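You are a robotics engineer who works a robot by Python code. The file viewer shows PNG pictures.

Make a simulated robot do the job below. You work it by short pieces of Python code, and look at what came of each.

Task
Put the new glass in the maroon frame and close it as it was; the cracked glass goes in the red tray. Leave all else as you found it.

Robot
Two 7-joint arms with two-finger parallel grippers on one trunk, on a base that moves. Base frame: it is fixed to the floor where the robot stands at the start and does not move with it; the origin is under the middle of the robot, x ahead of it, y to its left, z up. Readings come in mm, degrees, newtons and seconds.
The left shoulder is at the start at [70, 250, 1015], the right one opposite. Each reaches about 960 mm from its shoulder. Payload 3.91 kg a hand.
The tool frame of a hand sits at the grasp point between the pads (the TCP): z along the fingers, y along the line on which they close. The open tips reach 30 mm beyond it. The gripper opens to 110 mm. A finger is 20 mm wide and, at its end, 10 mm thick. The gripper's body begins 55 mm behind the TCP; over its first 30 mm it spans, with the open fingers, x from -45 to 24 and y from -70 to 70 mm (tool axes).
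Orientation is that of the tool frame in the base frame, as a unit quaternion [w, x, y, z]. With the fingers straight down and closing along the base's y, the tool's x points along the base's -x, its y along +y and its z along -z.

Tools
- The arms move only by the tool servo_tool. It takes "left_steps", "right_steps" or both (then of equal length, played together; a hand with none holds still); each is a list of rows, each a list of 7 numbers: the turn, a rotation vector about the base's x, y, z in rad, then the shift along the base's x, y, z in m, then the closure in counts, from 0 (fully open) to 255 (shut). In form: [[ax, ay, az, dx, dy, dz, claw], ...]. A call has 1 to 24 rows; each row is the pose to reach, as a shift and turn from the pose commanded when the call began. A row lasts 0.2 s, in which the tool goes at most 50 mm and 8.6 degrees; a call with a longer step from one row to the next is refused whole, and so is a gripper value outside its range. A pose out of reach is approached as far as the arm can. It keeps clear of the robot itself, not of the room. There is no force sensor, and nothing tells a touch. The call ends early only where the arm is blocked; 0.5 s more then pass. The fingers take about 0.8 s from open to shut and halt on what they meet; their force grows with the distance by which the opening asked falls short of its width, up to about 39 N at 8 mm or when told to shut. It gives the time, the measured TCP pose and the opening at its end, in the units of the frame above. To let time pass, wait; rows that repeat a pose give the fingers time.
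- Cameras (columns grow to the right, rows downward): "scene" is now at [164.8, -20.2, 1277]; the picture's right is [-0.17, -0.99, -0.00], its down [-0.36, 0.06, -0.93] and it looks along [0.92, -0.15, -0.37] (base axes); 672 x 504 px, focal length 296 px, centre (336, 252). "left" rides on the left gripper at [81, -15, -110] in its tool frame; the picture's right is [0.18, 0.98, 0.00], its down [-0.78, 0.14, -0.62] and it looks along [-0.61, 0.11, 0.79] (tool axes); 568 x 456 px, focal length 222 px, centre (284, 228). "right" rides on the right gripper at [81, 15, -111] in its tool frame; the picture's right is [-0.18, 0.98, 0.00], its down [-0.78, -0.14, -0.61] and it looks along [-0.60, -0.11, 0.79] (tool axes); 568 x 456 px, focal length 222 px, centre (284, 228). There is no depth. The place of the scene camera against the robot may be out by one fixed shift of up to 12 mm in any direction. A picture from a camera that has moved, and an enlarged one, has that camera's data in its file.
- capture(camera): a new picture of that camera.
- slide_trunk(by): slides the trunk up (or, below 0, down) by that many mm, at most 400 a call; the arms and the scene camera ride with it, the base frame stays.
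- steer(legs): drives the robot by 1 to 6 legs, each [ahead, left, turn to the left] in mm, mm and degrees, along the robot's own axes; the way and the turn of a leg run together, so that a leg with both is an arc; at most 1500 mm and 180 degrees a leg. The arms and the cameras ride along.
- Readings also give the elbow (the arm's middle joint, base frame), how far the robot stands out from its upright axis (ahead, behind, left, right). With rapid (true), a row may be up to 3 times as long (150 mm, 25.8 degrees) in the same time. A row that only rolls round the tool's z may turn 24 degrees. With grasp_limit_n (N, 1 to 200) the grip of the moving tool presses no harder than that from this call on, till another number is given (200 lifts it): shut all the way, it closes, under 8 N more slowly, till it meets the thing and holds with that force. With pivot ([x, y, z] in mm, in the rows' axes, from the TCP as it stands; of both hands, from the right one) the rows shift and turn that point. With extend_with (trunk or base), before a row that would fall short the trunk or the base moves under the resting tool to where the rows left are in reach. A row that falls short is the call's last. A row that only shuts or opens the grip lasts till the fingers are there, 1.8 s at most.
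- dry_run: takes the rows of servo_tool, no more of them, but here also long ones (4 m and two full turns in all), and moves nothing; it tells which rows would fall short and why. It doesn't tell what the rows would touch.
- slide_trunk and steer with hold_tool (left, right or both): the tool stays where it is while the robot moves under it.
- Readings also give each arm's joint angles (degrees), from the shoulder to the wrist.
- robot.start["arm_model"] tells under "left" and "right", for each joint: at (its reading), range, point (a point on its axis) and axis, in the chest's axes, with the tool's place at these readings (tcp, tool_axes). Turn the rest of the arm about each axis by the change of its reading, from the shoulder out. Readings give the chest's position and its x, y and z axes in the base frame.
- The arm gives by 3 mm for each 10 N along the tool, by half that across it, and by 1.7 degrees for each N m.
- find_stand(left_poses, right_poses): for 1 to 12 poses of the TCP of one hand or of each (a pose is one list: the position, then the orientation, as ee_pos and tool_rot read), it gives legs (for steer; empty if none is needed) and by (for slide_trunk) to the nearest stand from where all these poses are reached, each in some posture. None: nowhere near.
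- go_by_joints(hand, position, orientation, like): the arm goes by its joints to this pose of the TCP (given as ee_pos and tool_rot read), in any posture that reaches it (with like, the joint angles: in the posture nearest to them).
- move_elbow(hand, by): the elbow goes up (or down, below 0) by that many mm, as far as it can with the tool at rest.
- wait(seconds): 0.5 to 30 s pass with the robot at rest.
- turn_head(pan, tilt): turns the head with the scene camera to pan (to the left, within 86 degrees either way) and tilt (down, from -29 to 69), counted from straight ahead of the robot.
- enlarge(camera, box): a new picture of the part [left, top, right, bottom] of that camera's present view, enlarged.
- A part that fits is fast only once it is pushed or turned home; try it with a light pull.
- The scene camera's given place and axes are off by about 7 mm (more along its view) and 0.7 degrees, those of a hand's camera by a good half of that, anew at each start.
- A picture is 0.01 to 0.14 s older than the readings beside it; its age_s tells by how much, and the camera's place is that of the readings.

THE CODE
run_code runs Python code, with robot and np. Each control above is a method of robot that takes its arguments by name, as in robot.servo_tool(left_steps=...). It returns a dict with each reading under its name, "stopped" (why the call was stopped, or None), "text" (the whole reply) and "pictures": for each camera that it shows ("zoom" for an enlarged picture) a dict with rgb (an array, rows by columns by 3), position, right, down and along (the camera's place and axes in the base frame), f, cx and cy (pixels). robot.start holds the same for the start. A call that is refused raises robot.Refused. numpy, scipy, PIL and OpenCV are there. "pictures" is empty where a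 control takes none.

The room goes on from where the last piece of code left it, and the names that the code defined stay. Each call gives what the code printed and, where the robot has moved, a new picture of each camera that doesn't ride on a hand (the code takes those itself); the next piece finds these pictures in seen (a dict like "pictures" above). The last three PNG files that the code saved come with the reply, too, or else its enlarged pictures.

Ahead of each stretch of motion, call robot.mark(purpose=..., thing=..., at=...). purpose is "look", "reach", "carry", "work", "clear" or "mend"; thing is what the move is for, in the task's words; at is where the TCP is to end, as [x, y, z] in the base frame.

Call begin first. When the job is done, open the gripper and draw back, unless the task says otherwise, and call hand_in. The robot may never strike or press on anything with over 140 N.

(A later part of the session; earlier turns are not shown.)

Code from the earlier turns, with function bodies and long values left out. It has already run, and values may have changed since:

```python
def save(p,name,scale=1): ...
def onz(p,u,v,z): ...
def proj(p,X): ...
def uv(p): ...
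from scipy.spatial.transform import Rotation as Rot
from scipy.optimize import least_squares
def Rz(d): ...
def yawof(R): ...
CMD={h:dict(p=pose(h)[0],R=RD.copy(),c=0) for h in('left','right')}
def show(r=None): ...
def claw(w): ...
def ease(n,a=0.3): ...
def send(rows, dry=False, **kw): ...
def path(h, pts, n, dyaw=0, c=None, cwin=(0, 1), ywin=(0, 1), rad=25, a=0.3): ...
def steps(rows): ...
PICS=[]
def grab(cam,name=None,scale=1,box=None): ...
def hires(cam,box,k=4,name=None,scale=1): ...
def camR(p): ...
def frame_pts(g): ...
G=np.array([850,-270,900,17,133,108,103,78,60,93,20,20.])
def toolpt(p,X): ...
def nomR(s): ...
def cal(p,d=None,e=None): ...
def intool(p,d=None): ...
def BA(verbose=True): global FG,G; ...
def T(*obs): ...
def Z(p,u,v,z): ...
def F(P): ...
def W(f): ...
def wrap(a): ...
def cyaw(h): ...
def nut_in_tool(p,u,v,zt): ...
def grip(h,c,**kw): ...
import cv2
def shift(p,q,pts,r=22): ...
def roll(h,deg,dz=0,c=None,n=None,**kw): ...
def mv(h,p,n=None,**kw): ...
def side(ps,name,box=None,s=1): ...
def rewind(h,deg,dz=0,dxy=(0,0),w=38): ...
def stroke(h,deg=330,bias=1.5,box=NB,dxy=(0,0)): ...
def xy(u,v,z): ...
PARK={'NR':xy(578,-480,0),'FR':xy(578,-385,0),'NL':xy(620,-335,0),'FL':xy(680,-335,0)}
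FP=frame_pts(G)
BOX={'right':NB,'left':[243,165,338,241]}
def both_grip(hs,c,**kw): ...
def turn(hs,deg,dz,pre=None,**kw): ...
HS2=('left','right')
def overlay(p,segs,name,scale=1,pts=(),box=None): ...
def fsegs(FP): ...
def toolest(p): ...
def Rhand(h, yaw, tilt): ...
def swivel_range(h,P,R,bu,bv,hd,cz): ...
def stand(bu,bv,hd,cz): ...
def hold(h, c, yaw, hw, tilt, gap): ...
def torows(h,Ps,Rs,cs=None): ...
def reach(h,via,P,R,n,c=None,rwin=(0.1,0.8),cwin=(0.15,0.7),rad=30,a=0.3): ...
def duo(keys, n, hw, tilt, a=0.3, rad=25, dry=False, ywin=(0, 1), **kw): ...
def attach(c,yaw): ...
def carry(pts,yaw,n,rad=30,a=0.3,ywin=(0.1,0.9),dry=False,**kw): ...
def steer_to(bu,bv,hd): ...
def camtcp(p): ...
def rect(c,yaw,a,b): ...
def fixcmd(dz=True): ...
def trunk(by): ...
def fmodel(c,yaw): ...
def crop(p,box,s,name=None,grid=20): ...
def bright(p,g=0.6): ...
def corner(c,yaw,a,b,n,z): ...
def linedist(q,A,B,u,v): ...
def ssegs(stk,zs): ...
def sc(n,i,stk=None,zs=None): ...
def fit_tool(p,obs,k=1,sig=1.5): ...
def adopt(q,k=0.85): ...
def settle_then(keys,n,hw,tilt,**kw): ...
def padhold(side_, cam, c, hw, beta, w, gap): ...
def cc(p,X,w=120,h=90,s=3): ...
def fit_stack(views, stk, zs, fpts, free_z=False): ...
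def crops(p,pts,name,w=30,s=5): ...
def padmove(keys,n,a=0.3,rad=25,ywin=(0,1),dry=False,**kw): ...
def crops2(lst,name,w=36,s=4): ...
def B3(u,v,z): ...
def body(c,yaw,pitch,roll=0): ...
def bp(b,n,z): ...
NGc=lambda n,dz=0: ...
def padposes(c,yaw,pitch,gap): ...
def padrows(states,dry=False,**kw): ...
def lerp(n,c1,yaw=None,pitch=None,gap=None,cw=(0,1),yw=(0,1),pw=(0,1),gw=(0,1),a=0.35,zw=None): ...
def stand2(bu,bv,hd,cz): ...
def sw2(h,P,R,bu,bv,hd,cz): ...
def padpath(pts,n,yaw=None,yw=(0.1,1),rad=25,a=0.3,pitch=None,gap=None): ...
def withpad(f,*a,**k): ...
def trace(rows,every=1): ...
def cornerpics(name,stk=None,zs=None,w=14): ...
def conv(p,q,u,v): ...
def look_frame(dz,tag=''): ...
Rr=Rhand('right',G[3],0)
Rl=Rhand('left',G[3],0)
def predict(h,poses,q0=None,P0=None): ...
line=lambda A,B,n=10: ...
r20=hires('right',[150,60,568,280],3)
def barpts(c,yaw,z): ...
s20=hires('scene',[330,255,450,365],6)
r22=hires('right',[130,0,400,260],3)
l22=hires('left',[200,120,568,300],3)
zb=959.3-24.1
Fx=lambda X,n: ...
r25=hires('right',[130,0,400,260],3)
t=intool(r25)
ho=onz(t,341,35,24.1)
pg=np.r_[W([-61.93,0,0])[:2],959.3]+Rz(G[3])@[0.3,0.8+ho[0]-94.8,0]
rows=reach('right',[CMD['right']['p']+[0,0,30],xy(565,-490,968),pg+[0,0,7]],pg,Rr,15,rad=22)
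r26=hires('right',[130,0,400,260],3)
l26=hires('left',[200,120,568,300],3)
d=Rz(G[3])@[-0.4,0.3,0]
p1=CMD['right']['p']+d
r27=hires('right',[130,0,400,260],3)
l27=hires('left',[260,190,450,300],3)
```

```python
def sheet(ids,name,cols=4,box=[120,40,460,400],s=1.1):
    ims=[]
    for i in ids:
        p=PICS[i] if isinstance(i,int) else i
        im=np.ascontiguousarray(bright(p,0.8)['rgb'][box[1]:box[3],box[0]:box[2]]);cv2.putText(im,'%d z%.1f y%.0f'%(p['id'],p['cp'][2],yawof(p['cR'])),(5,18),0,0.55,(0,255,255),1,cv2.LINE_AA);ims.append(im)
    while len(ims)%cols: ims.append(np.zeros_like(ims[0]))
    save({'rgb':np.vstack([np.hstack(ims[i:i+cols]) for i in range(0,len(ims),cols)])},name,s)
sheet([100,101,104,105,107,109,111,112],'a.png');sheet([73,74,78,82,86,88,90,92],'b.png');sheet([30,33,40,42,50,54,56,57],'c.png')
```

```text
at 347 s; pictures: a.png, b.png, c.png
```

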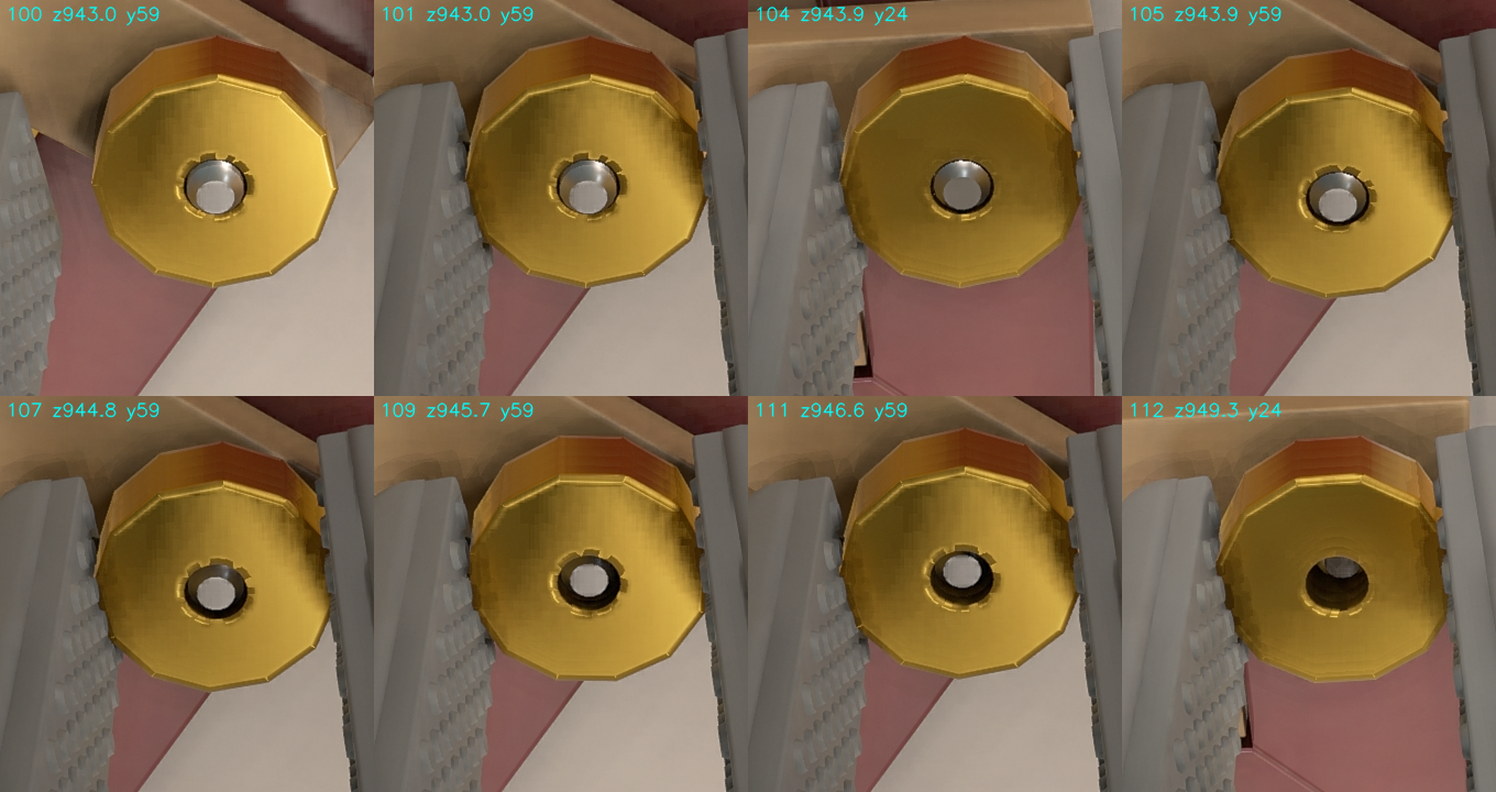

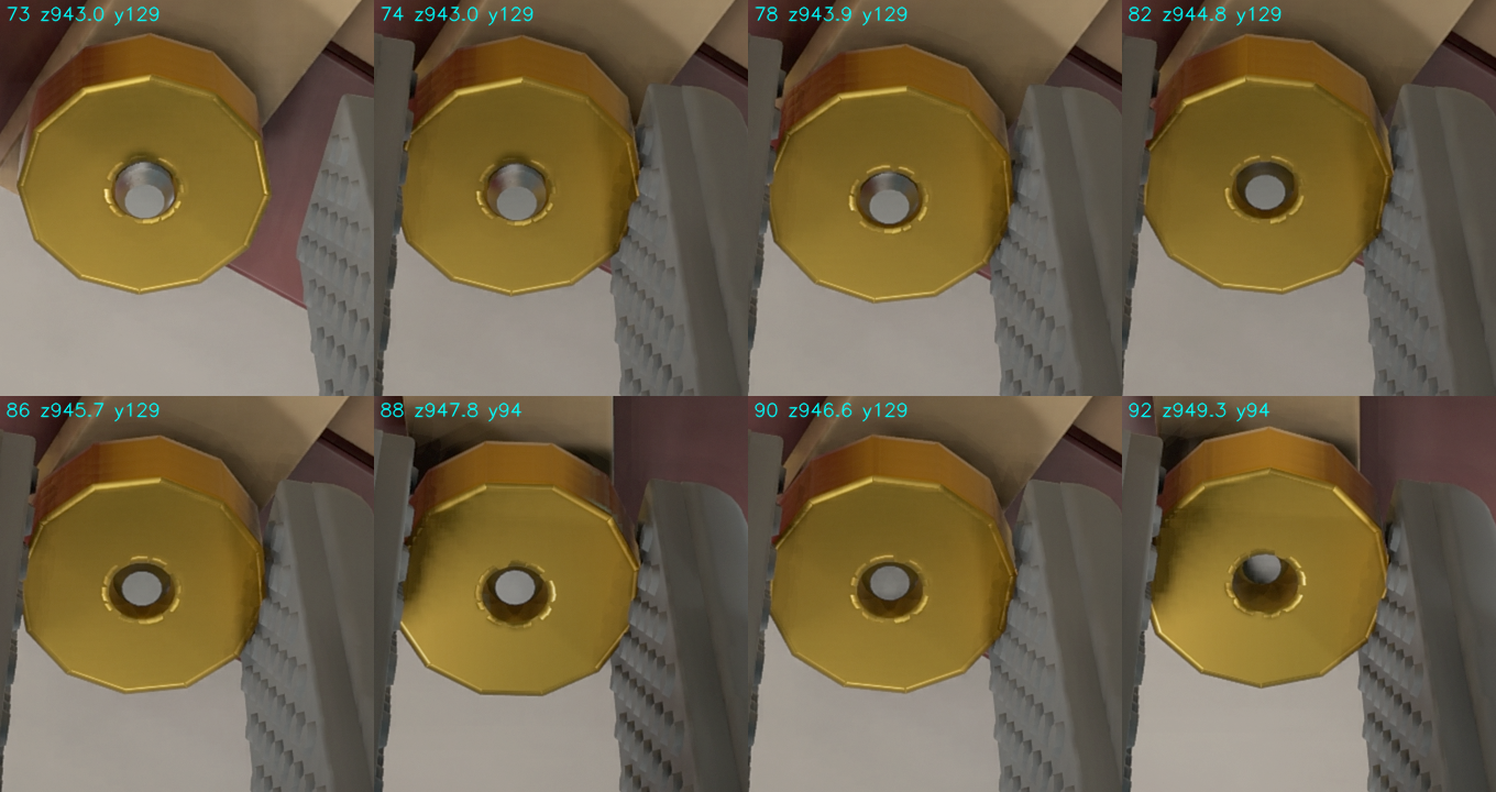

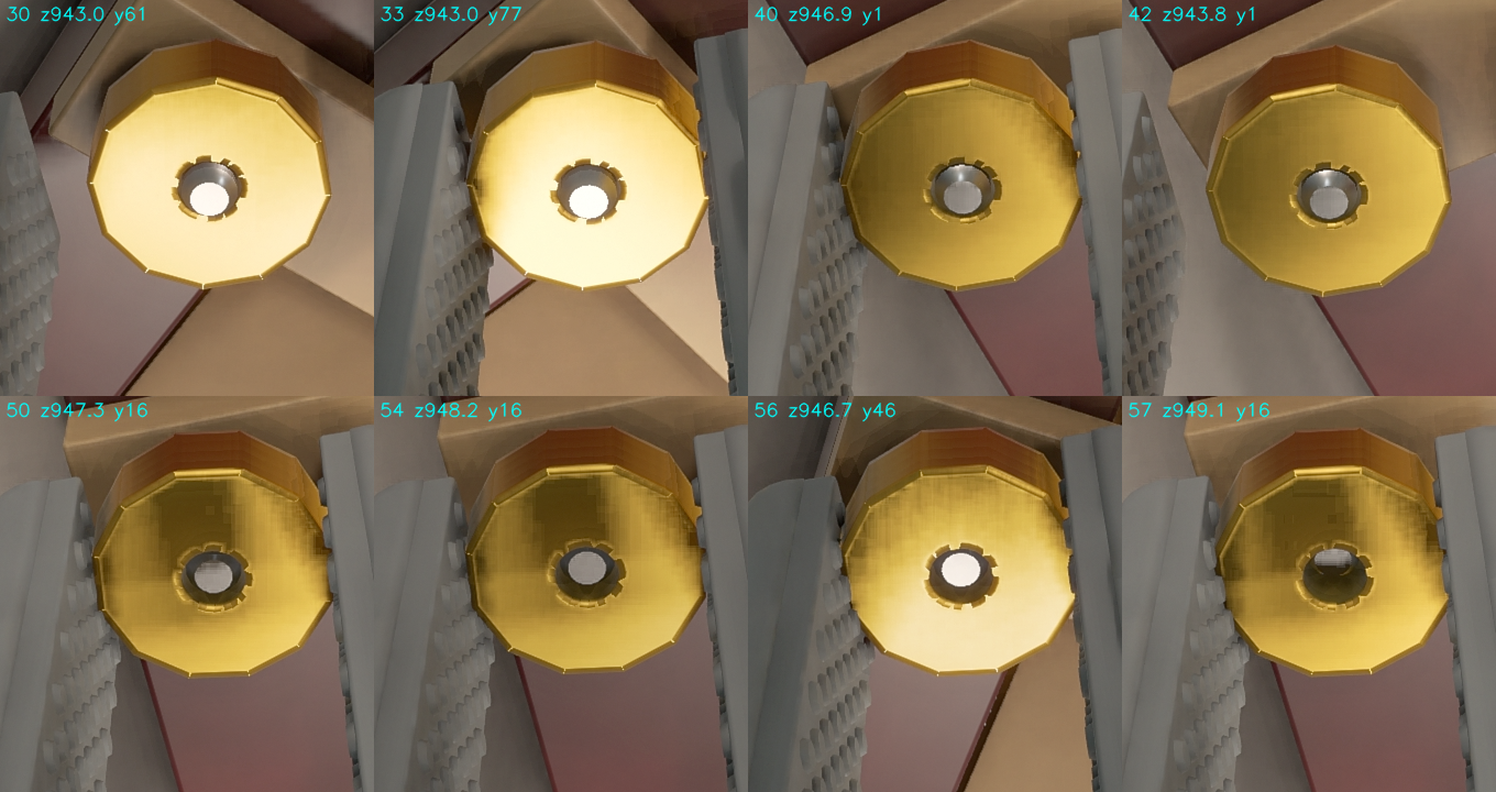

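```python
k=1/1.5
def fitscene(p,obs):
    s=least_squares(lambda e:np.r_[np.concatenate([proj(cal(p,e=e),X)-[u,v] for X,u,v in obs])/1.0,e/[2,2,2,.2,.2,.2]],np.zeros(6));p['E']=s.x;print('res',np.abs(s.fun[:-6]).max().round(1));return cal(p)
qs=fitscene(s20,[(FP['oNL'],338*k,413*k),(FP['iNL'],377*k,302*k),(FP['oNR'],916*k,163*k),(FP['bNL'],333*k,441*k)])
NS_={n:onz(qs,u*k,v*k,890.4) for n,(u,v) in dict(NL=(146,388),FL=(343.5,539),FR=(503,474),NR=(650,408)).items()}
ql=fit_tool(l22,[(FP['sNL'],322.8,344.7),(FP['iNL'],197.5,317.5),(FP['oFL'],817.5,346),(FP['sFL']-[0,0,23.68],626.5,349.3),(FP['sNL']-[0,0,23.68],318,302.3)])
NLh={n:onz(ql,u,v,890.4) for n,(u,v) in dict(NL=(257,111),FL=(28.5,170),FR=(26,301)).items()}
qr=fit_tool(r20,[(FP['iNR'],341,39),(FP['iNL'],438,550)])
NRh={n:onz(qr,u,v,890.4) for n,(u,v) in dict(NR=(615,350),FR=(612,487)).items()}
for n in NS_: print(n,'park',uv(PARK[n])[:2],'scene',uv(NS_[n])[:2],'left',uv(NLh[n])[:2] if n in NLh else '', 'right',uv(NRh[n])[:2] if n in NRh else '')
NUT={n:np.mean([d[n] for d in(NS_,NLh,NRh) if n in d],0) for n in NS_}
pr=np.r_[NUT['FR'][:2],912]+Rz(G[3])@[0.3,0.5,0];pl=np.r_[NUT['NL'][:2],912]+[0.4,0.3,0]
n=13
rows={'right':reach('right',[CMD['right']['p']+[0,0,24],pr+[0,0,42]],pr,Rr,n,c=claw(33),rad=16),'left':reach('left',[pl+[0,0,50]],pl,Rl,n,c=claw(35),rad=16)}
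print([steps(rows[h]) for h in HS2]);print(send(rows,dry=True))
```

```text
res 0.7
left true-cmd [-0.42, -0.28, -0.22] [-0.02, -0.16, 0.07] max res px 0.9
right true-cmd [0.05, -0.53, 1.4] [-0.11, -0.14, 0.22] max res px 0.4
NL park [ 650. -335.] scene [ 650.7 -334.3] left [ 650.8 -335.4] right 
FL park [ 578. -370.] scene [ 579.8 -369.8] left [ 579.8 -371.1] right 
FR park [ 578. -425.] scene [ 579.4 -425.9] left [ 579.1 -427.2] right [ 579.3 -425.1]
NR park [ 578. -480.] scene [ 580.9 -480.1] left  right [ 580.8 -479.8]
[(np.float64(8.8), np.float64(0.0)), (np.float64(20.0), np.float64(0.0))]
every row is in reach
at 347 s; pictures: scene
```

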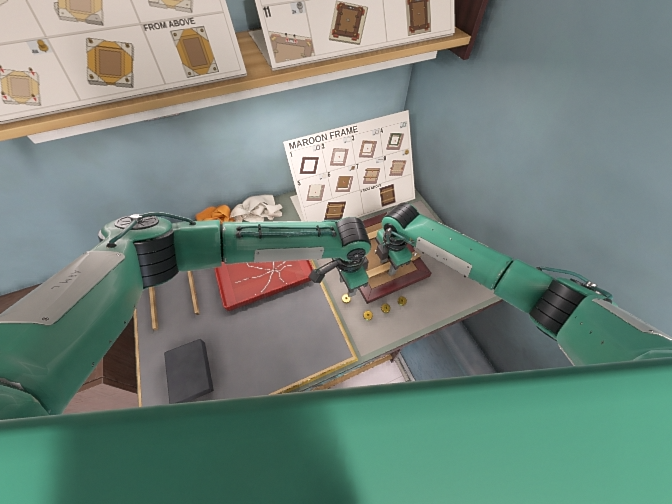

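```python
robot.mark(purpose='reach',thing='nuts',at=pr.tolist())
send(rows);show()
def nutpics(hs=HS2): return {h:grab(h,box=BOX[h]) for h in hs}
N0=nutpics();side([N0['left'],N0['right']],'n.png');side([grab('left'),grab('right')],'h.png')
```

```text
t 350.1 stopped None base [220.1, -53.3, -2.8] chest z 1475.3
  left [ 713.7 -150.6  912.6] err [-2.8  0.4  0.6] rot err [0.16, 0.02, 0.02] yaw -73.2 w 35.9 q [56, 4, -101, 71, 60, -69, 6] elb uv [ 657.   14. 1250.]
  right [ 670.8 -258.2  911.6] err [-0.5 -0.7 -0.4] rot err [0.02, -0.16, 0.18] yaw 107.0 w 33.9 q [27, 35, -63, 97, -140, 81, 124] elb uv [ 274. -621. 1178.]
at 350 s; pictures: scene, n.png, h.png
```

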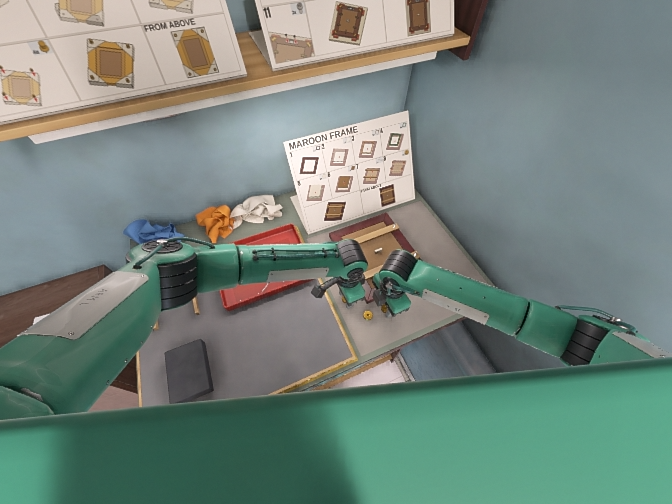

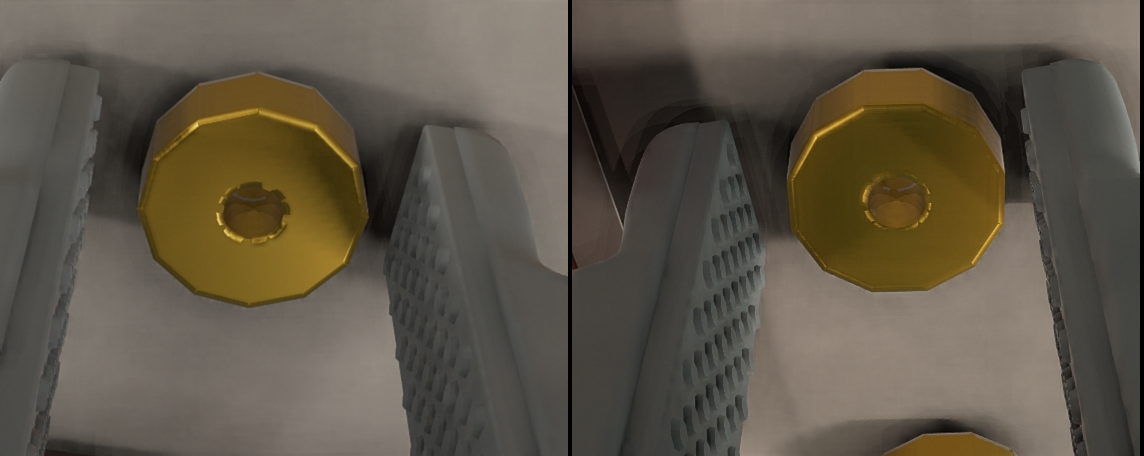

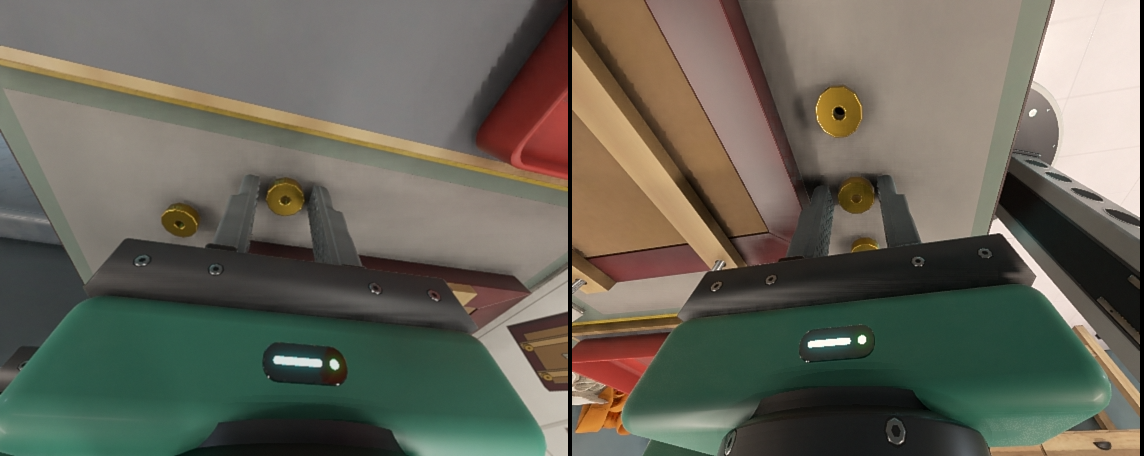

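```python
def ntool(p,u,v,z=21.6): return onz(intool(p),u,v,z).round(2)
print('left',ntool(N0['left'],254,212).tolist(),'right',ntool(N0['right'],325,202).tolist())
print('ref left',ntool(PICS[74],(516-374)/1.1+120,192/1.1+40,21).tolist(),'ref right',ntool(PICS[101],(589-374)/1.1+120,186/1.1+40,21).tolist())
print('ref end-of-stroke: left',ntool(PICS[88],(519-374)/1.1+120,(593-396)/1.1+40,21).tolist(),'right',ntool(PICS[104],(962-748)/1.1+120,185/1.1+40,21).tolist())
```

```text
left [0.04, 0.5, 21.6] right [0.33, 1.25, 21.6]
ref left [-0.03, -0.05, 21.0] ref right [-0.05, 0.05, 21.0]
ref end-of-stroke: left [-0.55, 0.36, 21.0] right [0.09, -0.03, 21.0]
at 350 s; pictures: none, as the robot has not moved
```

```python
rows={'left':[[0,0,0,*(CMD['left']['R']@[0,0.4,0]/1000),claw(29)]],'right':[[0,0,0,*(CMD['right']['R']@[0.3,1.0,0]/1000),claw(29)]]}
send(rows);both_grip(HS2,255);N1=nutpics();side([N1['left'],N1['right']],'n.png');show()
def rowposes(h,rows): return [(CMD[h]['p']+r[3:6]*1000,Rot.from_rotvec(r[:3]).as_matrix()@CMD[h]['R']) for r in rows]
hz=978;hr=np.r_[FP['sFR'][:2],hz];hl=np.r_[FP['sNL'][:2],hz];n=22
rows={'right':path('right',[CMD['right']['p']+[0,0,70],hr+[0,0,8]],n,dyaw=252,ywin=(0.3,1),rad=35),
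      'left':path('left',[CMD['left']['p']+[0,0,72],hl+[0,0,8]],n,dyaw=160,ywin=(0.4,1),rad=25)}
print([steps(rows[h]) for h in HS2])
PO={h:rowposes(h,rows[h]) for h in HS2};PR={h:predict(h,PO[h]) for h in HS2}
for i in range(0,n):
    cam={h:PO[h][i][0]+PO[h][i][1]@[95,0,-110] for h in HS2}
    print(i,uv(PO['left'][i][0]).round(),uv(PO['right'][i][0]).round(),'d %.0f'%np.linalg.norm((PO['left'][i][0]-PO['right'][i][0])[:2]),'camL-R %.0f camR-L %.0f cam-cam %.0f'%(np.linalg.norm((cam['left']-PO['right'][i][0])[:2]),np.linalg.norm((cam['right']-PO['left'][i][0])[:2]),np.linalg.norm(cam['left']-cam['right'])),PR['right'][i][0],PR['right'][i][1][6],PR['left'][i][1][6])
```

```text
t 351.4 stopped None base [220.1, -53.3, -2.8] chest z 1475.3
  left [ 714.1 -150.1  912.5] err [-2.7  0.8  0.5] rot err [-0.12, 0.23, 0.02] yaw -73.2 w 22.9 q [56, 4, -101, 71, 60, -68, 6] elb uv [ 657.    9. 1248.]
  right [ 669.1 -258.3  912.1] err [-1.4 -0.2  0.1] rot err [0.0, -0.0, 0.27] yaw 107.1 w 23.4 q [27, 35, -63, 97, -140, 81, 124] elb uv [ 270. -625. 1178.]
[(np.float64(8.7), np.float64(17.3)), (np.float64(22.2), np.float64(23.4))]
0 [ 652. -335.  913.] [ 579. -426.  914.] d 117 camL-R 199 camR-L 199 cam-cam 289 [ 274. -623. 1179.] 123.0 5.0
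1 [ 652. -335.  915.] [ 579. -426.  919.] d 117 camL-R 199 camR-L 199 cam-cam 289 [ 274. -624. 1180.] 124.0 5.0
2 [ 652. -335.  918.] [ 579. -426.  927.] d 117 camL-R 199 camR-L 199 cam-cam 289 [ 274. -626. 1182.] 124.0 5.0
3 [ 652. -335.  923.] [ 579. -426.  939.] d 117 camL-R 199 camR-L 199 cam-cam 290 [ 274. -630. 1185.] 124.0 6.0
4 [ 652. -335.  929.] [ 579. -426.  954.] d 117 camL-R 199 camR-L 199 cam-cam 291 [ 275. -634. 1189.] 125.0 6.0
5 [ 652. -335.  936.] [ 584. -430.  971.] d 116 camL-R 201 camR-L 201 cam-cam 294 [ 280. -638. 1194.] 125.0 7.0
6 [ 652. -335.  944.] [ 600. -440.  981.] d 117 camL-R 206 camR-L 206 cam-cam 301 [ 289. -640. 1199.] 123.0 7.0
7 [ 652. -335.  953.] [ 618. -452.  983.] d 122 camL-R 215 camR-L 214 cam-cam 310 [ 300. -640. 1204.] 119.0 7.0
8 [ 652. -335.  962.] [ 637. -464.  983.] d 130 camL-R 225 camR-L 216 cam-cam 311 [ 319. -648. 1222.] 96.0 8.0
9 [ 652. -336.  970.] [ 655. -477.  983.] d 140 camL-R 235 camR-L 215 cam-cam 309 [ 336. -654. 1238.] 71.0 17.0
10 [ 655. -340.  978.] [ 674. -489.  984.] d 150 camL-R 241 camR-L 207 cam-cam 302 [ 353. -657. 1253.] 47.0 33.0
11 [ 658. -346.  983.] [ 692. -501.  984.] d 158 camL-R 244 camR-L 192 cam-cam 287 [ 369. -657. 1266.] 22.0 49.0
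12 [ 662. -354.  984.] [ 710. -513.  984.] d 167 camL-R 242 camR-L 171 cam-cam 265 [ 384. -655. 1278.] -4.0 65.0
13 [ 667. -361.  985.] [ 729. -526.  985.] d 176 camL-R 238 camR-L 147 cam-cam 236 [ 400. -651. 1289.] -30.0 80.0
14 [ 671. -369.  985.] [ 747. -538.  985.] d 185 camL-R 232 camR-L 124 cam-cam 202 [ 415. -645. 1297.] -56.0 95.0
15 [ 675. -376.  985.] [ 765. -550.  985.] d 196 camL-R 222 camR-L 109 cam-cam 166 [ 429. -637. 1304.] -82.0 110.0
16 [ 679. -383.  986.] [ 781. -560.  985.] d 205 camL-R 212 camR-L 110 cam-cam 134 [ 442. -628. 1309.] -105.0 123.0
17 [ 682. -388.  986.] [ 793. -568.  986.] d 212 camL-R 203 camR-L 122 cam-cam 112 [ 452. -619. 1312.] -124.0 133.0
18 [ 684. -392.  986.] [ 803. -575.  986.] d 218 camL-R 195 camR-L 138 cam-cam 100 [ 461. -611. 1313.] -138.0 141.0
19 [ 686. -395.  986.] [ 810. -579.  986.] d 223 camL-R 190 camR-L 152 cam-cam 97 [ 467. -604. 1314.] -149.0 147.0
20 [ 687. -396.  986.] [ 814. -582.  986.] d 226 camL-R 187 camR-L 161 cam-cam 97 [ 471. -600. 1315.] -156.0 150.0
21 [ 687. -397.  986.] [ 816. -583.  986.] d 226 camL-R 186 camR-L 164 cam-cam 97 [ 473. -598. 1315.] -158.0 151.0
at 351 s; pictures: scene, n.png
```

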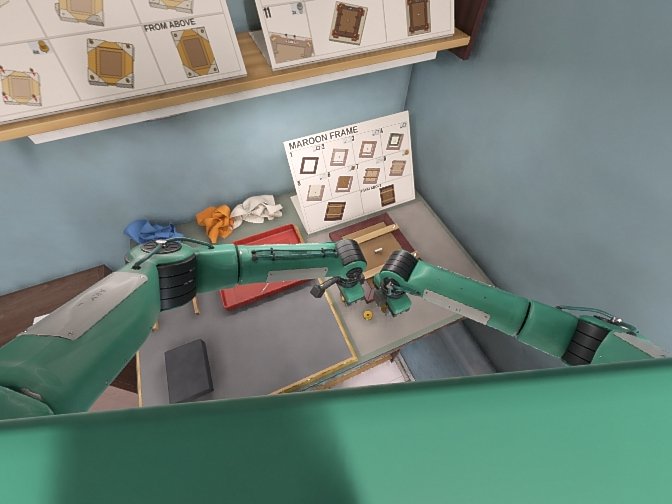

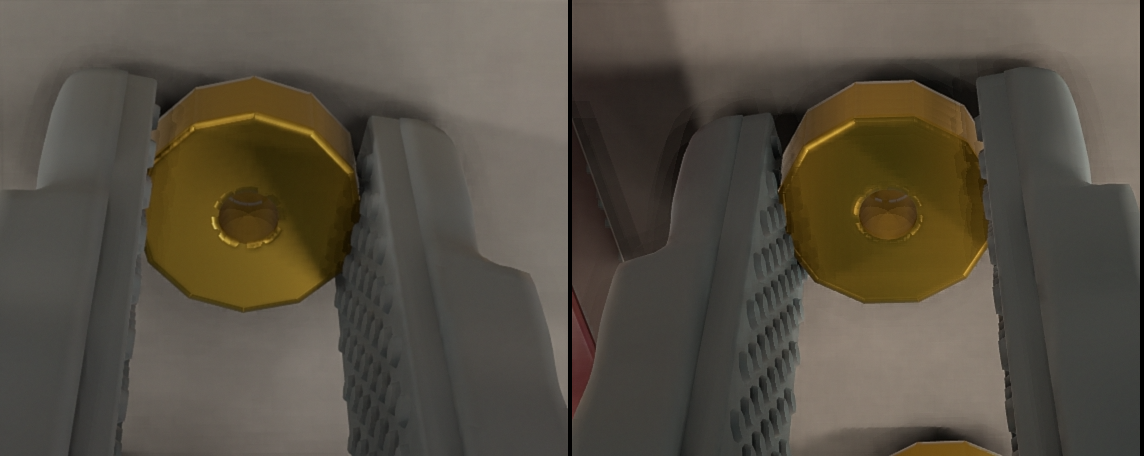

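```python
NO={'left':ntool(N1['left'],248,217),'right':ntool(N1['right'],316,213.5)};print(NO)
def ss(n,a,b):
    t=np.clip((np.arange(1,n+1)-a)/(b-a),0,1);return t*t*(3-2*t)
n=24;hz=982
hr=np.r_[FP['sFR'][:2],hz];hl=np.r_[FP['sNL'][:2],hz]
rr=path('right',[CMD['right']['p']+[0,0,70],hr],n,rad=35);rr[:,2]=np.radians(252)*ss(n,7,24)
rl=np.zeros((n,7));rl[:,6]=255;d=(hl-CMD['left']['p'])/1000;rl[:,5]=d[2]*ss(n,0,12);rl[:,3:5]=d[:2]*ss(n,15,24)[:,None];rl[:,2]=np.radians(162)*ss(n,8,24)
rows={'left':rl,'right':rr};print([steps(rows[h]) for h in HS2])
PO={h:rowposes(h,rows[h]) for h in HS2};PR=predict('right',PO['right'])
cam=lambda h,i:PO[h][i][0]+PO[h][i][1]@[95,0,-110]
print('camR-L',min(np.linalg.norm((cam('right',i)-PO['left'][i][0])[:2]) for i in range(n)),'cam-cam',min(np.linalg.norm(cam('right',i)-cam('left',i)) for i in range(n)),'elbow',min(x[0][1] for x in PR),PR[-1])
```

```text
{'left': array([-0.7, -0. , 21.6]), 'right': array([-1. , -0.1, 21.6])}
[(np.float64(11.9), np.float64(15.1)), (np.float64(20.3), np.float64(22.2))]
camR-L 141.47243550302878 cam-cam 93.99438213243833 elbow -652.0 (array([ 473., -595., 1311.]), array([  64.,   21.,  -86.,   43., -103.,   69., -158.]))
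at 351 s; pictures: none, as the robot has not moved
```

```python
robot.mark(purpose='carry',thing='nuts',at=np.r_[FP['sFR'][:2],947].tolist())
send(rows,rapid=True);show()
HP={h:hires(h,[160,60,440,250],3) for h in HS2};N2=nutpics()
side([HP['left'],HP['right']],'h.png');side([N2['left'],N2['right']],'n.png')
crops2([(HP['left'],FP['sNL']),(HP['right'],FP['sFR'])],'c1.png',w=40,s=5)
```

```text
t 357.3 stopped None base [220.1, -53.3, -2.8] chest z 1474.8
  left [ 765.  -200.5  983.6] err [-2.3  1.1  1.6] rot err [0.24, 0.08, -0.43] yaw 88.4 w 22.9 q [47, -4, -72, 64, 42, -88, 154] elb uv [ 605.  -34. 1206.]
  right [ 940.4 -347.2  982.5] err [-0.3  0.1  0.5] rot err [0.12, 0.23, 0.27] yaw -0.9 w 23.4 q [64, 23, -86, 46, -104, 69, -157] elb uv [ 464. -604. 1312.]
[371.8 348.1] [368.8 350.7]
at 357 s; pictures: scene, h.png, n.png, c1.png
```

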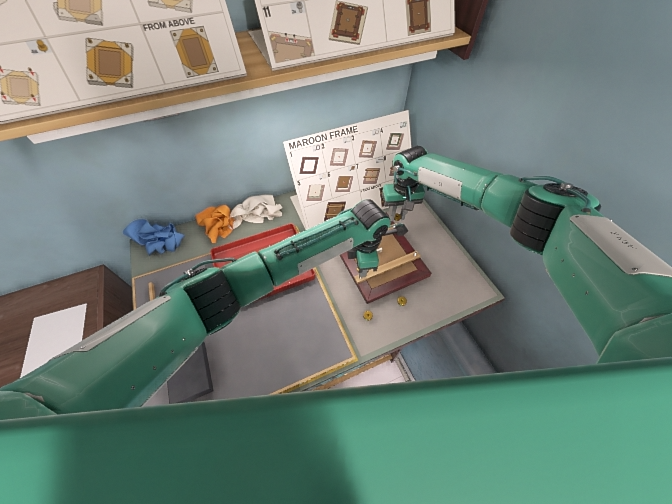

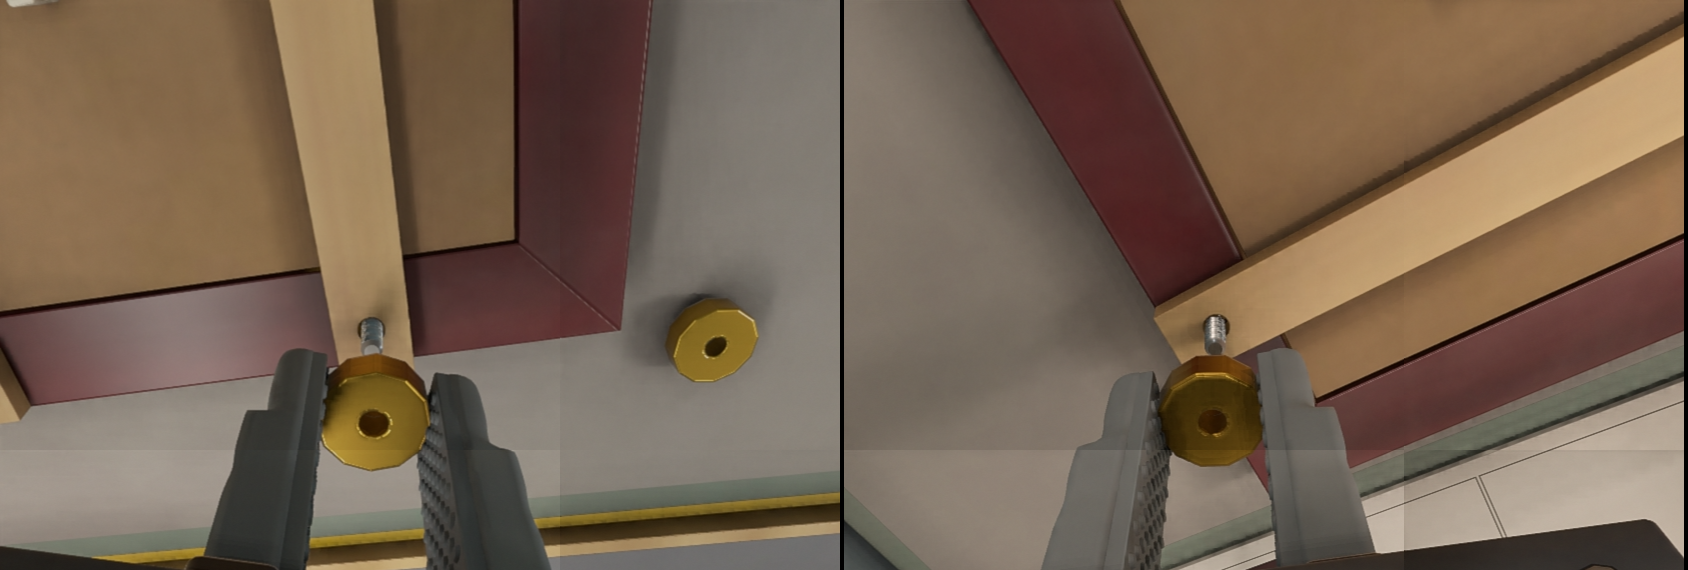

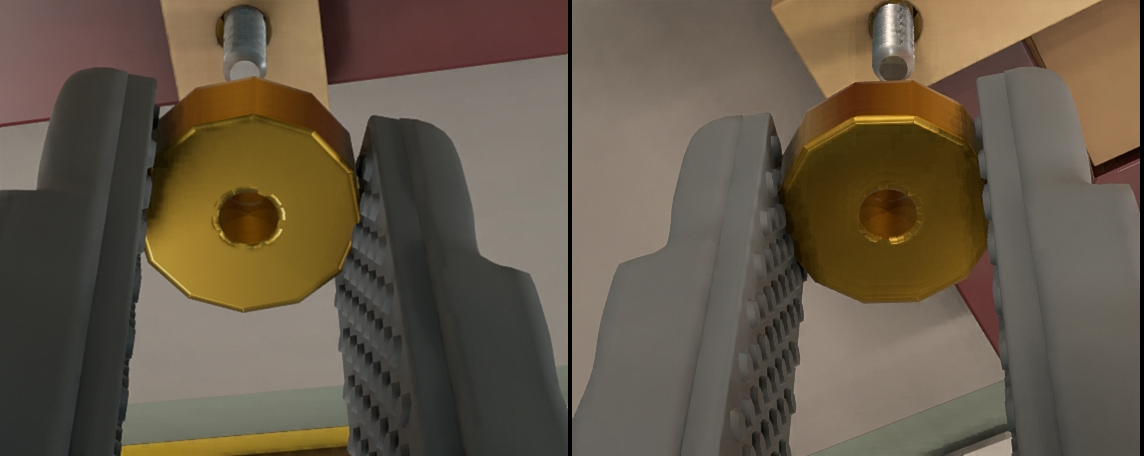

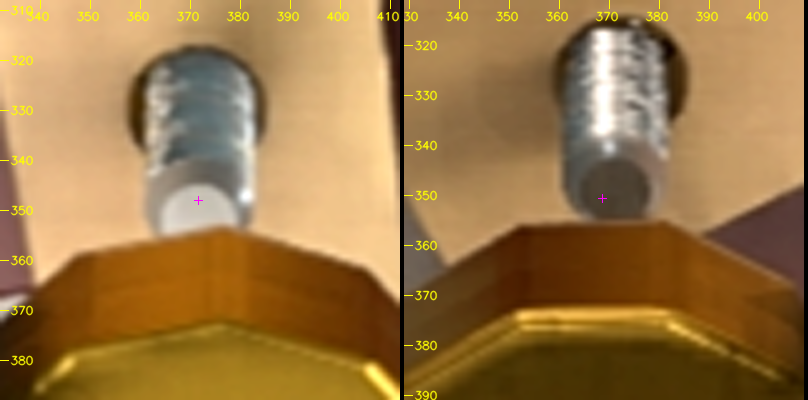

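```python
SO={'left':ntool(HP['left'],371.8,351.3,57.1),'right':ntool(HP['right'],371.3,349,57.1)}
for h in HS2: print(h,'stud in tool',SO[h].tolist(),'nut',NO[h].tolist())
ql=fit_tool(HP['left'],[(FP['sNL'],371.8,351.3),(FP['iNL'],518,241),(FP['oNL'],621,329)],sig=1)
print('left: stud in tool by fit',(ql['Rt'].T@(FP['sNL']-ql['P'])).round(2).tolist())
```

```text
left stud in tool [-0.15, -0.59, 57.1] nut [-0.72, -0.04, 21.6]
right stud in tool [0.45, 0.93, 57.1] nut [-1.01, -0.06, 21.6]
left true-cmd [-0.57, 0.14, -0.88] [0.25, 0.06, -0.36] max res px 0.4
left: stud in tool by fit [0.37, -0.64, 56.23]
at 357 s; pictures: none, as the robot has not moved
```

```python
corr={'left':[0.85,-0.55,0],'right':[1.45,1.0,0]};rows={}
for h in HS2:
    p=CMD[h]['p']+CMD[h]['R']@corr[h]
    rows[h]=path(h,[np.r_[p[:2],972],np.r_[p[:2],951.5]],10,rad=4,a=0.42)
send(rows);show();N3=nutpics();side([N3['left'],N3['right']],'n.png')
```

```text
t 359.5 stopped None base [220.1, -53.3, -2.8] chest z 1474.8
  left [ 765.7 -202.   951.8] err [-2.1  0.5  0.3] rot err [0.41, 0.08, -0.27] yaw 88.5 w 22.9 q [45, -6, -72, 59, 41, -84, 152] elb uv [ 595.  -39. 1200.]
  right [ 937.5 -347.1  951.3] err [-1.7 -0.9 -0.2] rot err [0.0, 0.11, 0.27] yaw -0.9 w 23.4 q [62, 20, -86, 41, -103, 66, -159] elb uv [ 474. -587. 1296.]
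at 360 s; pictures: scene, n.png
```

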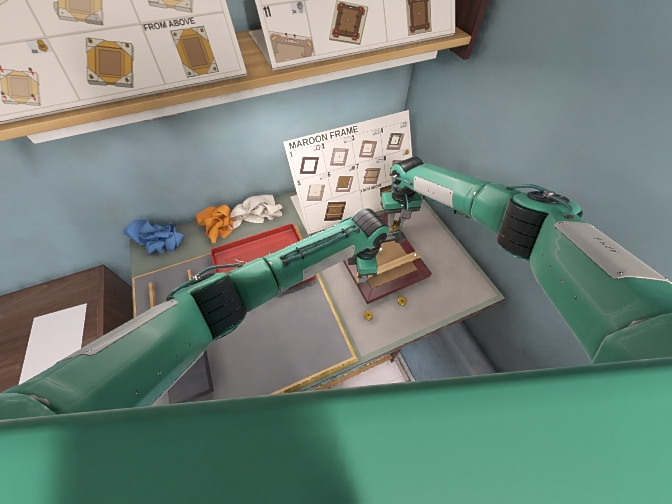

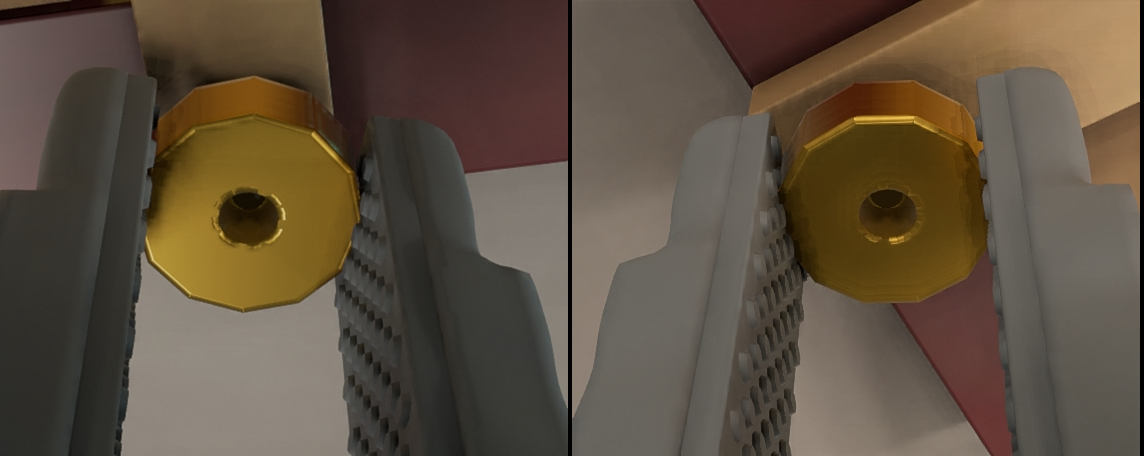

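```python
robot.mark(purpose='work',thing='nuts',at=np.r_[FP['sFR'][:2],943].tolist())
send({h:path(h,[np.r_[CMD[h]['p'][:2],946.8]],4) for h in HS2});show();N4=nutpics();side([N4['left'],N4['right']],'n.png')
print([shift(N3[h],N4[h],[(250 if h=='left' else 316,290),(250 if h=='left' else 316,120)],r=22) for h in HS2])
```

```text
t 360.6 stopped None base [220.1, -53.3, -2.8] chest z 1474.9
  left [ 764.7 -203.6  948.1] err [-3.1 -1.1  1.3] rot err [0.41, 0.08, -0.27] yaw 88.5 w 22.9 q [46, -6, -73, 58, 42, -83, 152] elb uv [ 596.  -41. 1202.]
  right [ 939.9 -346.7  948.9] err [ 0.7 -0.5  2.1] rot err [0.0, 0.11, 0.27] yaw -0.9 w 23.4 q [62, 20, -86, 40, -103, 66, -160] elb uv [ 473. -584. 1296.]
[[(0, 0, 0.99), (1, 1, 0.91)], [(-5, 0, 0.93), (-3, 0, 0.99)]]
at 361 s; pictures: scene, n.png
```

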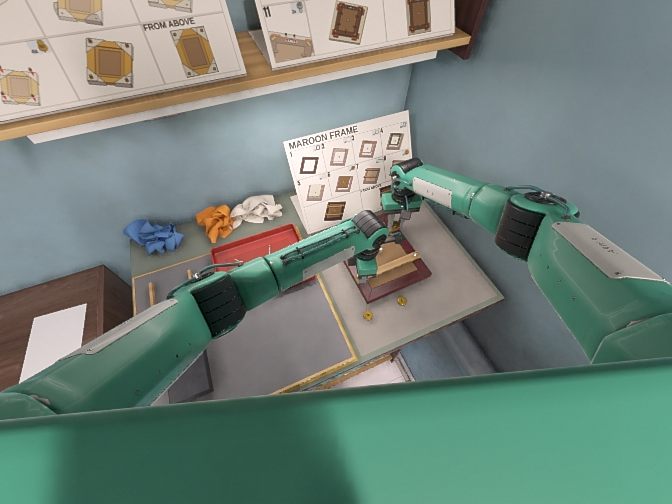

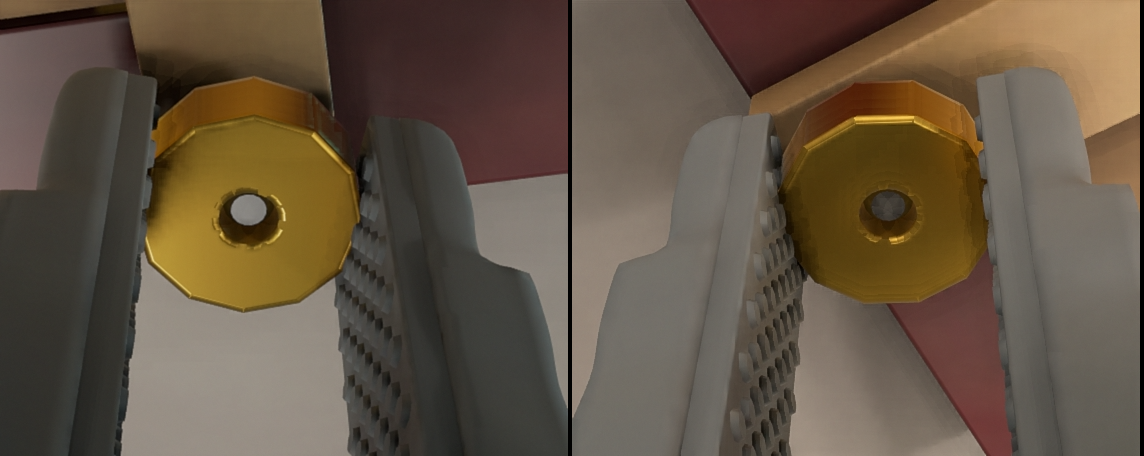

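```python
AX={h:CMD[h]['p']+CMD[h]['R']@[NO[h][0],NO[h][1],0] for h in HS2}
def spinrows(h,deg,dz,off0,off1=None,c=None):
    # turn about the vertical axis through AX[h]; off: the axis in the tool frame at start / end
    n=int(np.ceil(abs(deg)/22/0.8));s=ease(n,0.2);off0=np.array([off0[0],off0[1],0.]);off1=off0 if off1 is None else np.array([off1[0],off1[1],0.])
    rows=np.zeros((n,7));rows[:,2]=np.radians(deg)*s;rows[:,6]=CMD[h]['c'] if c is None else c
    for i in range(n):
        P=AX[h]-Rz(deg*s[i])@CMD[h]['R']@(off0+(off1-off0)*s[i]);P[2]=CMD[h]['p'][2]+dz*s[i];rows[i,3:6]=(P-CMD[h]['p'])/1000
    return rows
rows={h:spinrows(h,-325,-0.7,NO[h]) for h in HS2};print([steps(rows[h]) for h in HS2],[predict(h,rowposes(h,rows[h]))[-1] for h in HS2])
send(rows,rapid=True);show();N5=nutpics();side([N5['left'],N5['right']],'n.png')
```

```text
[(np.float64(0.3), np.float64(21.4)), (np.float64(0.4), np.float64(21.4))] [(array([ 662.,  -69., 1304.]), array([  65.,   -7., -110.,   56.,   77.,  -64., -163.])), (array([ 468., -565., 1265.]), array([  56.,   17.,  -67.,   37., -119.,   71.,  161.]))]
t 365.0 stopped None base [220.1, -53.3, -2.8] chest z 1475.2
  left [ 765.5 -200.3  946.5] err [-2.7  2.1  0.4] rot err [0.26, 0.25, -0.53] yaw 123.3 w 22.9 q [66, -6, -109, 58, 76, -64, -162] elb uv [ 664.  -62. 1304.]
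  right [ 939.3 -346.7  946.5] err [-0.1  0.1  0.4] rot err [-0.25, 0.04, -0.09] yaw 33.7 w 23.4 q [55, 18, -66, 40, -121, 72, 163] elb uv [ 460. -568. 1264.]
at 365 s; pictures: scene, n.png
```

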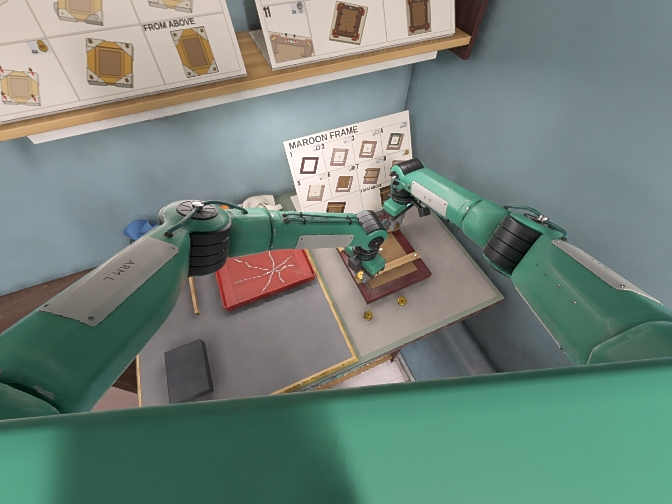

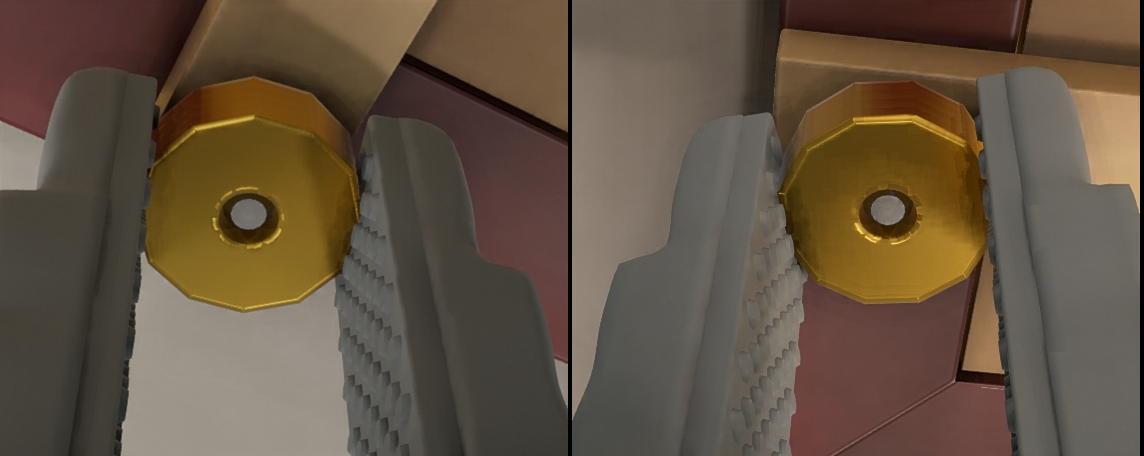

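```python
def stroke(hs,back,fwd,off0=None,lim=200,dz0=0.):
    R={}
    for h in hs:
        r=spinrows(h,back,dz0,(0,0) if off0 is None else off0[h],(0,0),c=claw(38));o=np.zeros((1,7));o[0,6]=claw(38);R[h]=np.vstack([o,r])
    r=send(R,rapid=True);assert not r['stopped'];pa=nutpics(hs);R={}
    for h in hs:
        r=spinrows(h,-fwd,-fwd/360.,(0,0),c=255);o=np.zeros((1,7));o[0,6]=255;R[h]=np.vstack([o,r])
    r=send(R,rapid=True,grasp_limit_n=lim);assert not r['stopped']
    return pa,nutpics(hs)
A2,B2=stroke(HS2,330,330,off0=NO,dz0=0.3);show()
A3,B3=stroke(HS2,330,330);show()
sheet([x[h] for h in HS2 for x in(A2,B2,A3,B3)],'a.png')
```

```text
t 374.6 stopped None base [220.1, -53.3, -2.8] chest z 1475.0
  left [ 766.2 -200.6  944.8] err [-1.7  1.2 -0.7] rot err [0.26, 0.25, -0.43] yaw 123.4 w 23.2 q [66, -6, -109, 58, 76, -64, -162] elb uv [ 665.  -67. 1306.]
  right [ 939.2 -346.4  946.4] err [-1.1 -0.1  0.9] rot err [-0.35, 0.37, 0.27] yaw 34.1 w 24.8 q [56, 17, -66, 38, -120, 72, 162] elb uv [ 464. -566. 1266.]
t 383.8 stopped None base [220.1, -53.3, -2.8] chest z 1475.0
  left [ 765.3 -200.1  944.9] err [-2.6  1.7  0.3] rot err [0.16, 0.3, -0.37] yaw 123.4 w 24.3 q [65, -6, -110, 58, 76, -64, -162] elb uv [ 662.  -62. 1304.]
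  right [ 938.4 -347.1  945.7] err [-1.9 -0.8  1.1] rot err [-0.36, 0.01, 0.27] yaw 34.1 w 24.4 q [56, 18, -68, 39, -119, 72, 163] elb uv [ 461. -570. 1265.]
at 384 s; pictures: scene, a.png
```

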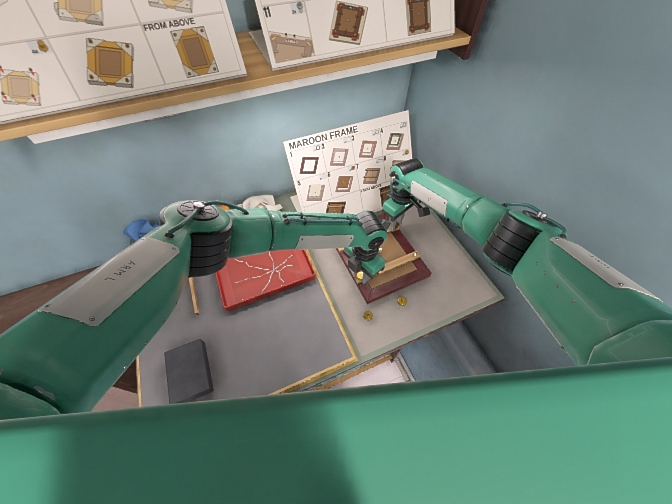

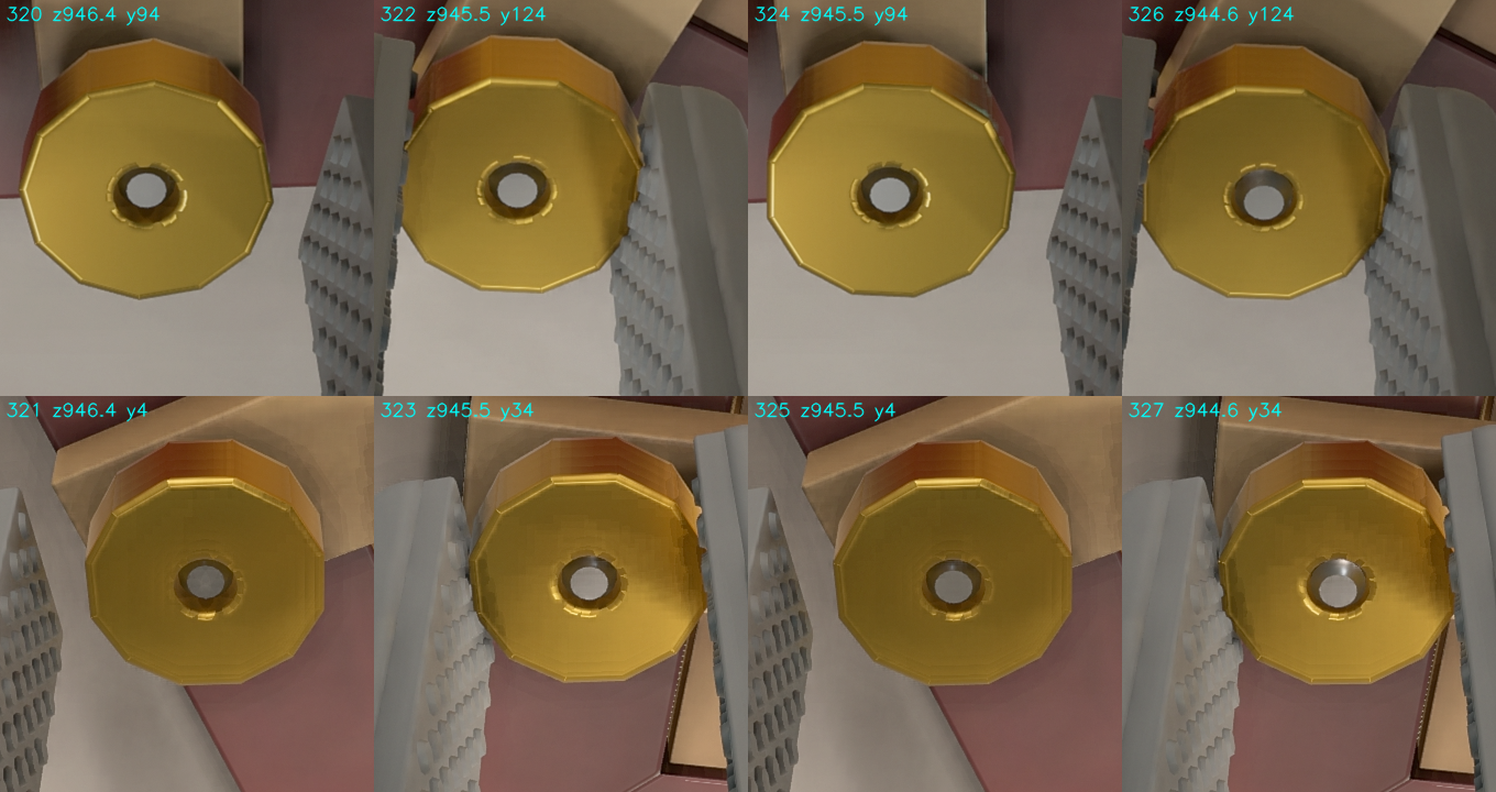

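```python
A4,B4=stroke(HS2,330,330);show()
def tipoff(p,ret=False):
    # stud-tip centre against the nut's top face, px along the picture's rows
    return None
sheet([B3['left'],B4['left'],74,78,B3['right'],B4['right'],75,79],'a.png',box=[130,100,440,330],s=1.3)
```

```text
t 393.0 stopped None base [220.1, -53.3, -2.8] chest z 1474.9
  left [ 766.1 -201.7  944.2] err [-1.8  0.1  0.6] rot err [0.36, -0.06, -0.27] yaw 123.5 w 24.6 q [65, -6, -109, 58, 76, -64, -162] elb uv [ 659.  -61. 1302.]
  right [ 939.4 -346.3  944.8] err [-0.9  0.   1.1] rot err [-0.29, 0.15, 0.16] yaw 34.0 w 23.2 q [56, 18, -67, 39, -120, 72, 162] elb uv [ 463. -568. 1265.]
at 393 s; pictures: scene, a.png
```

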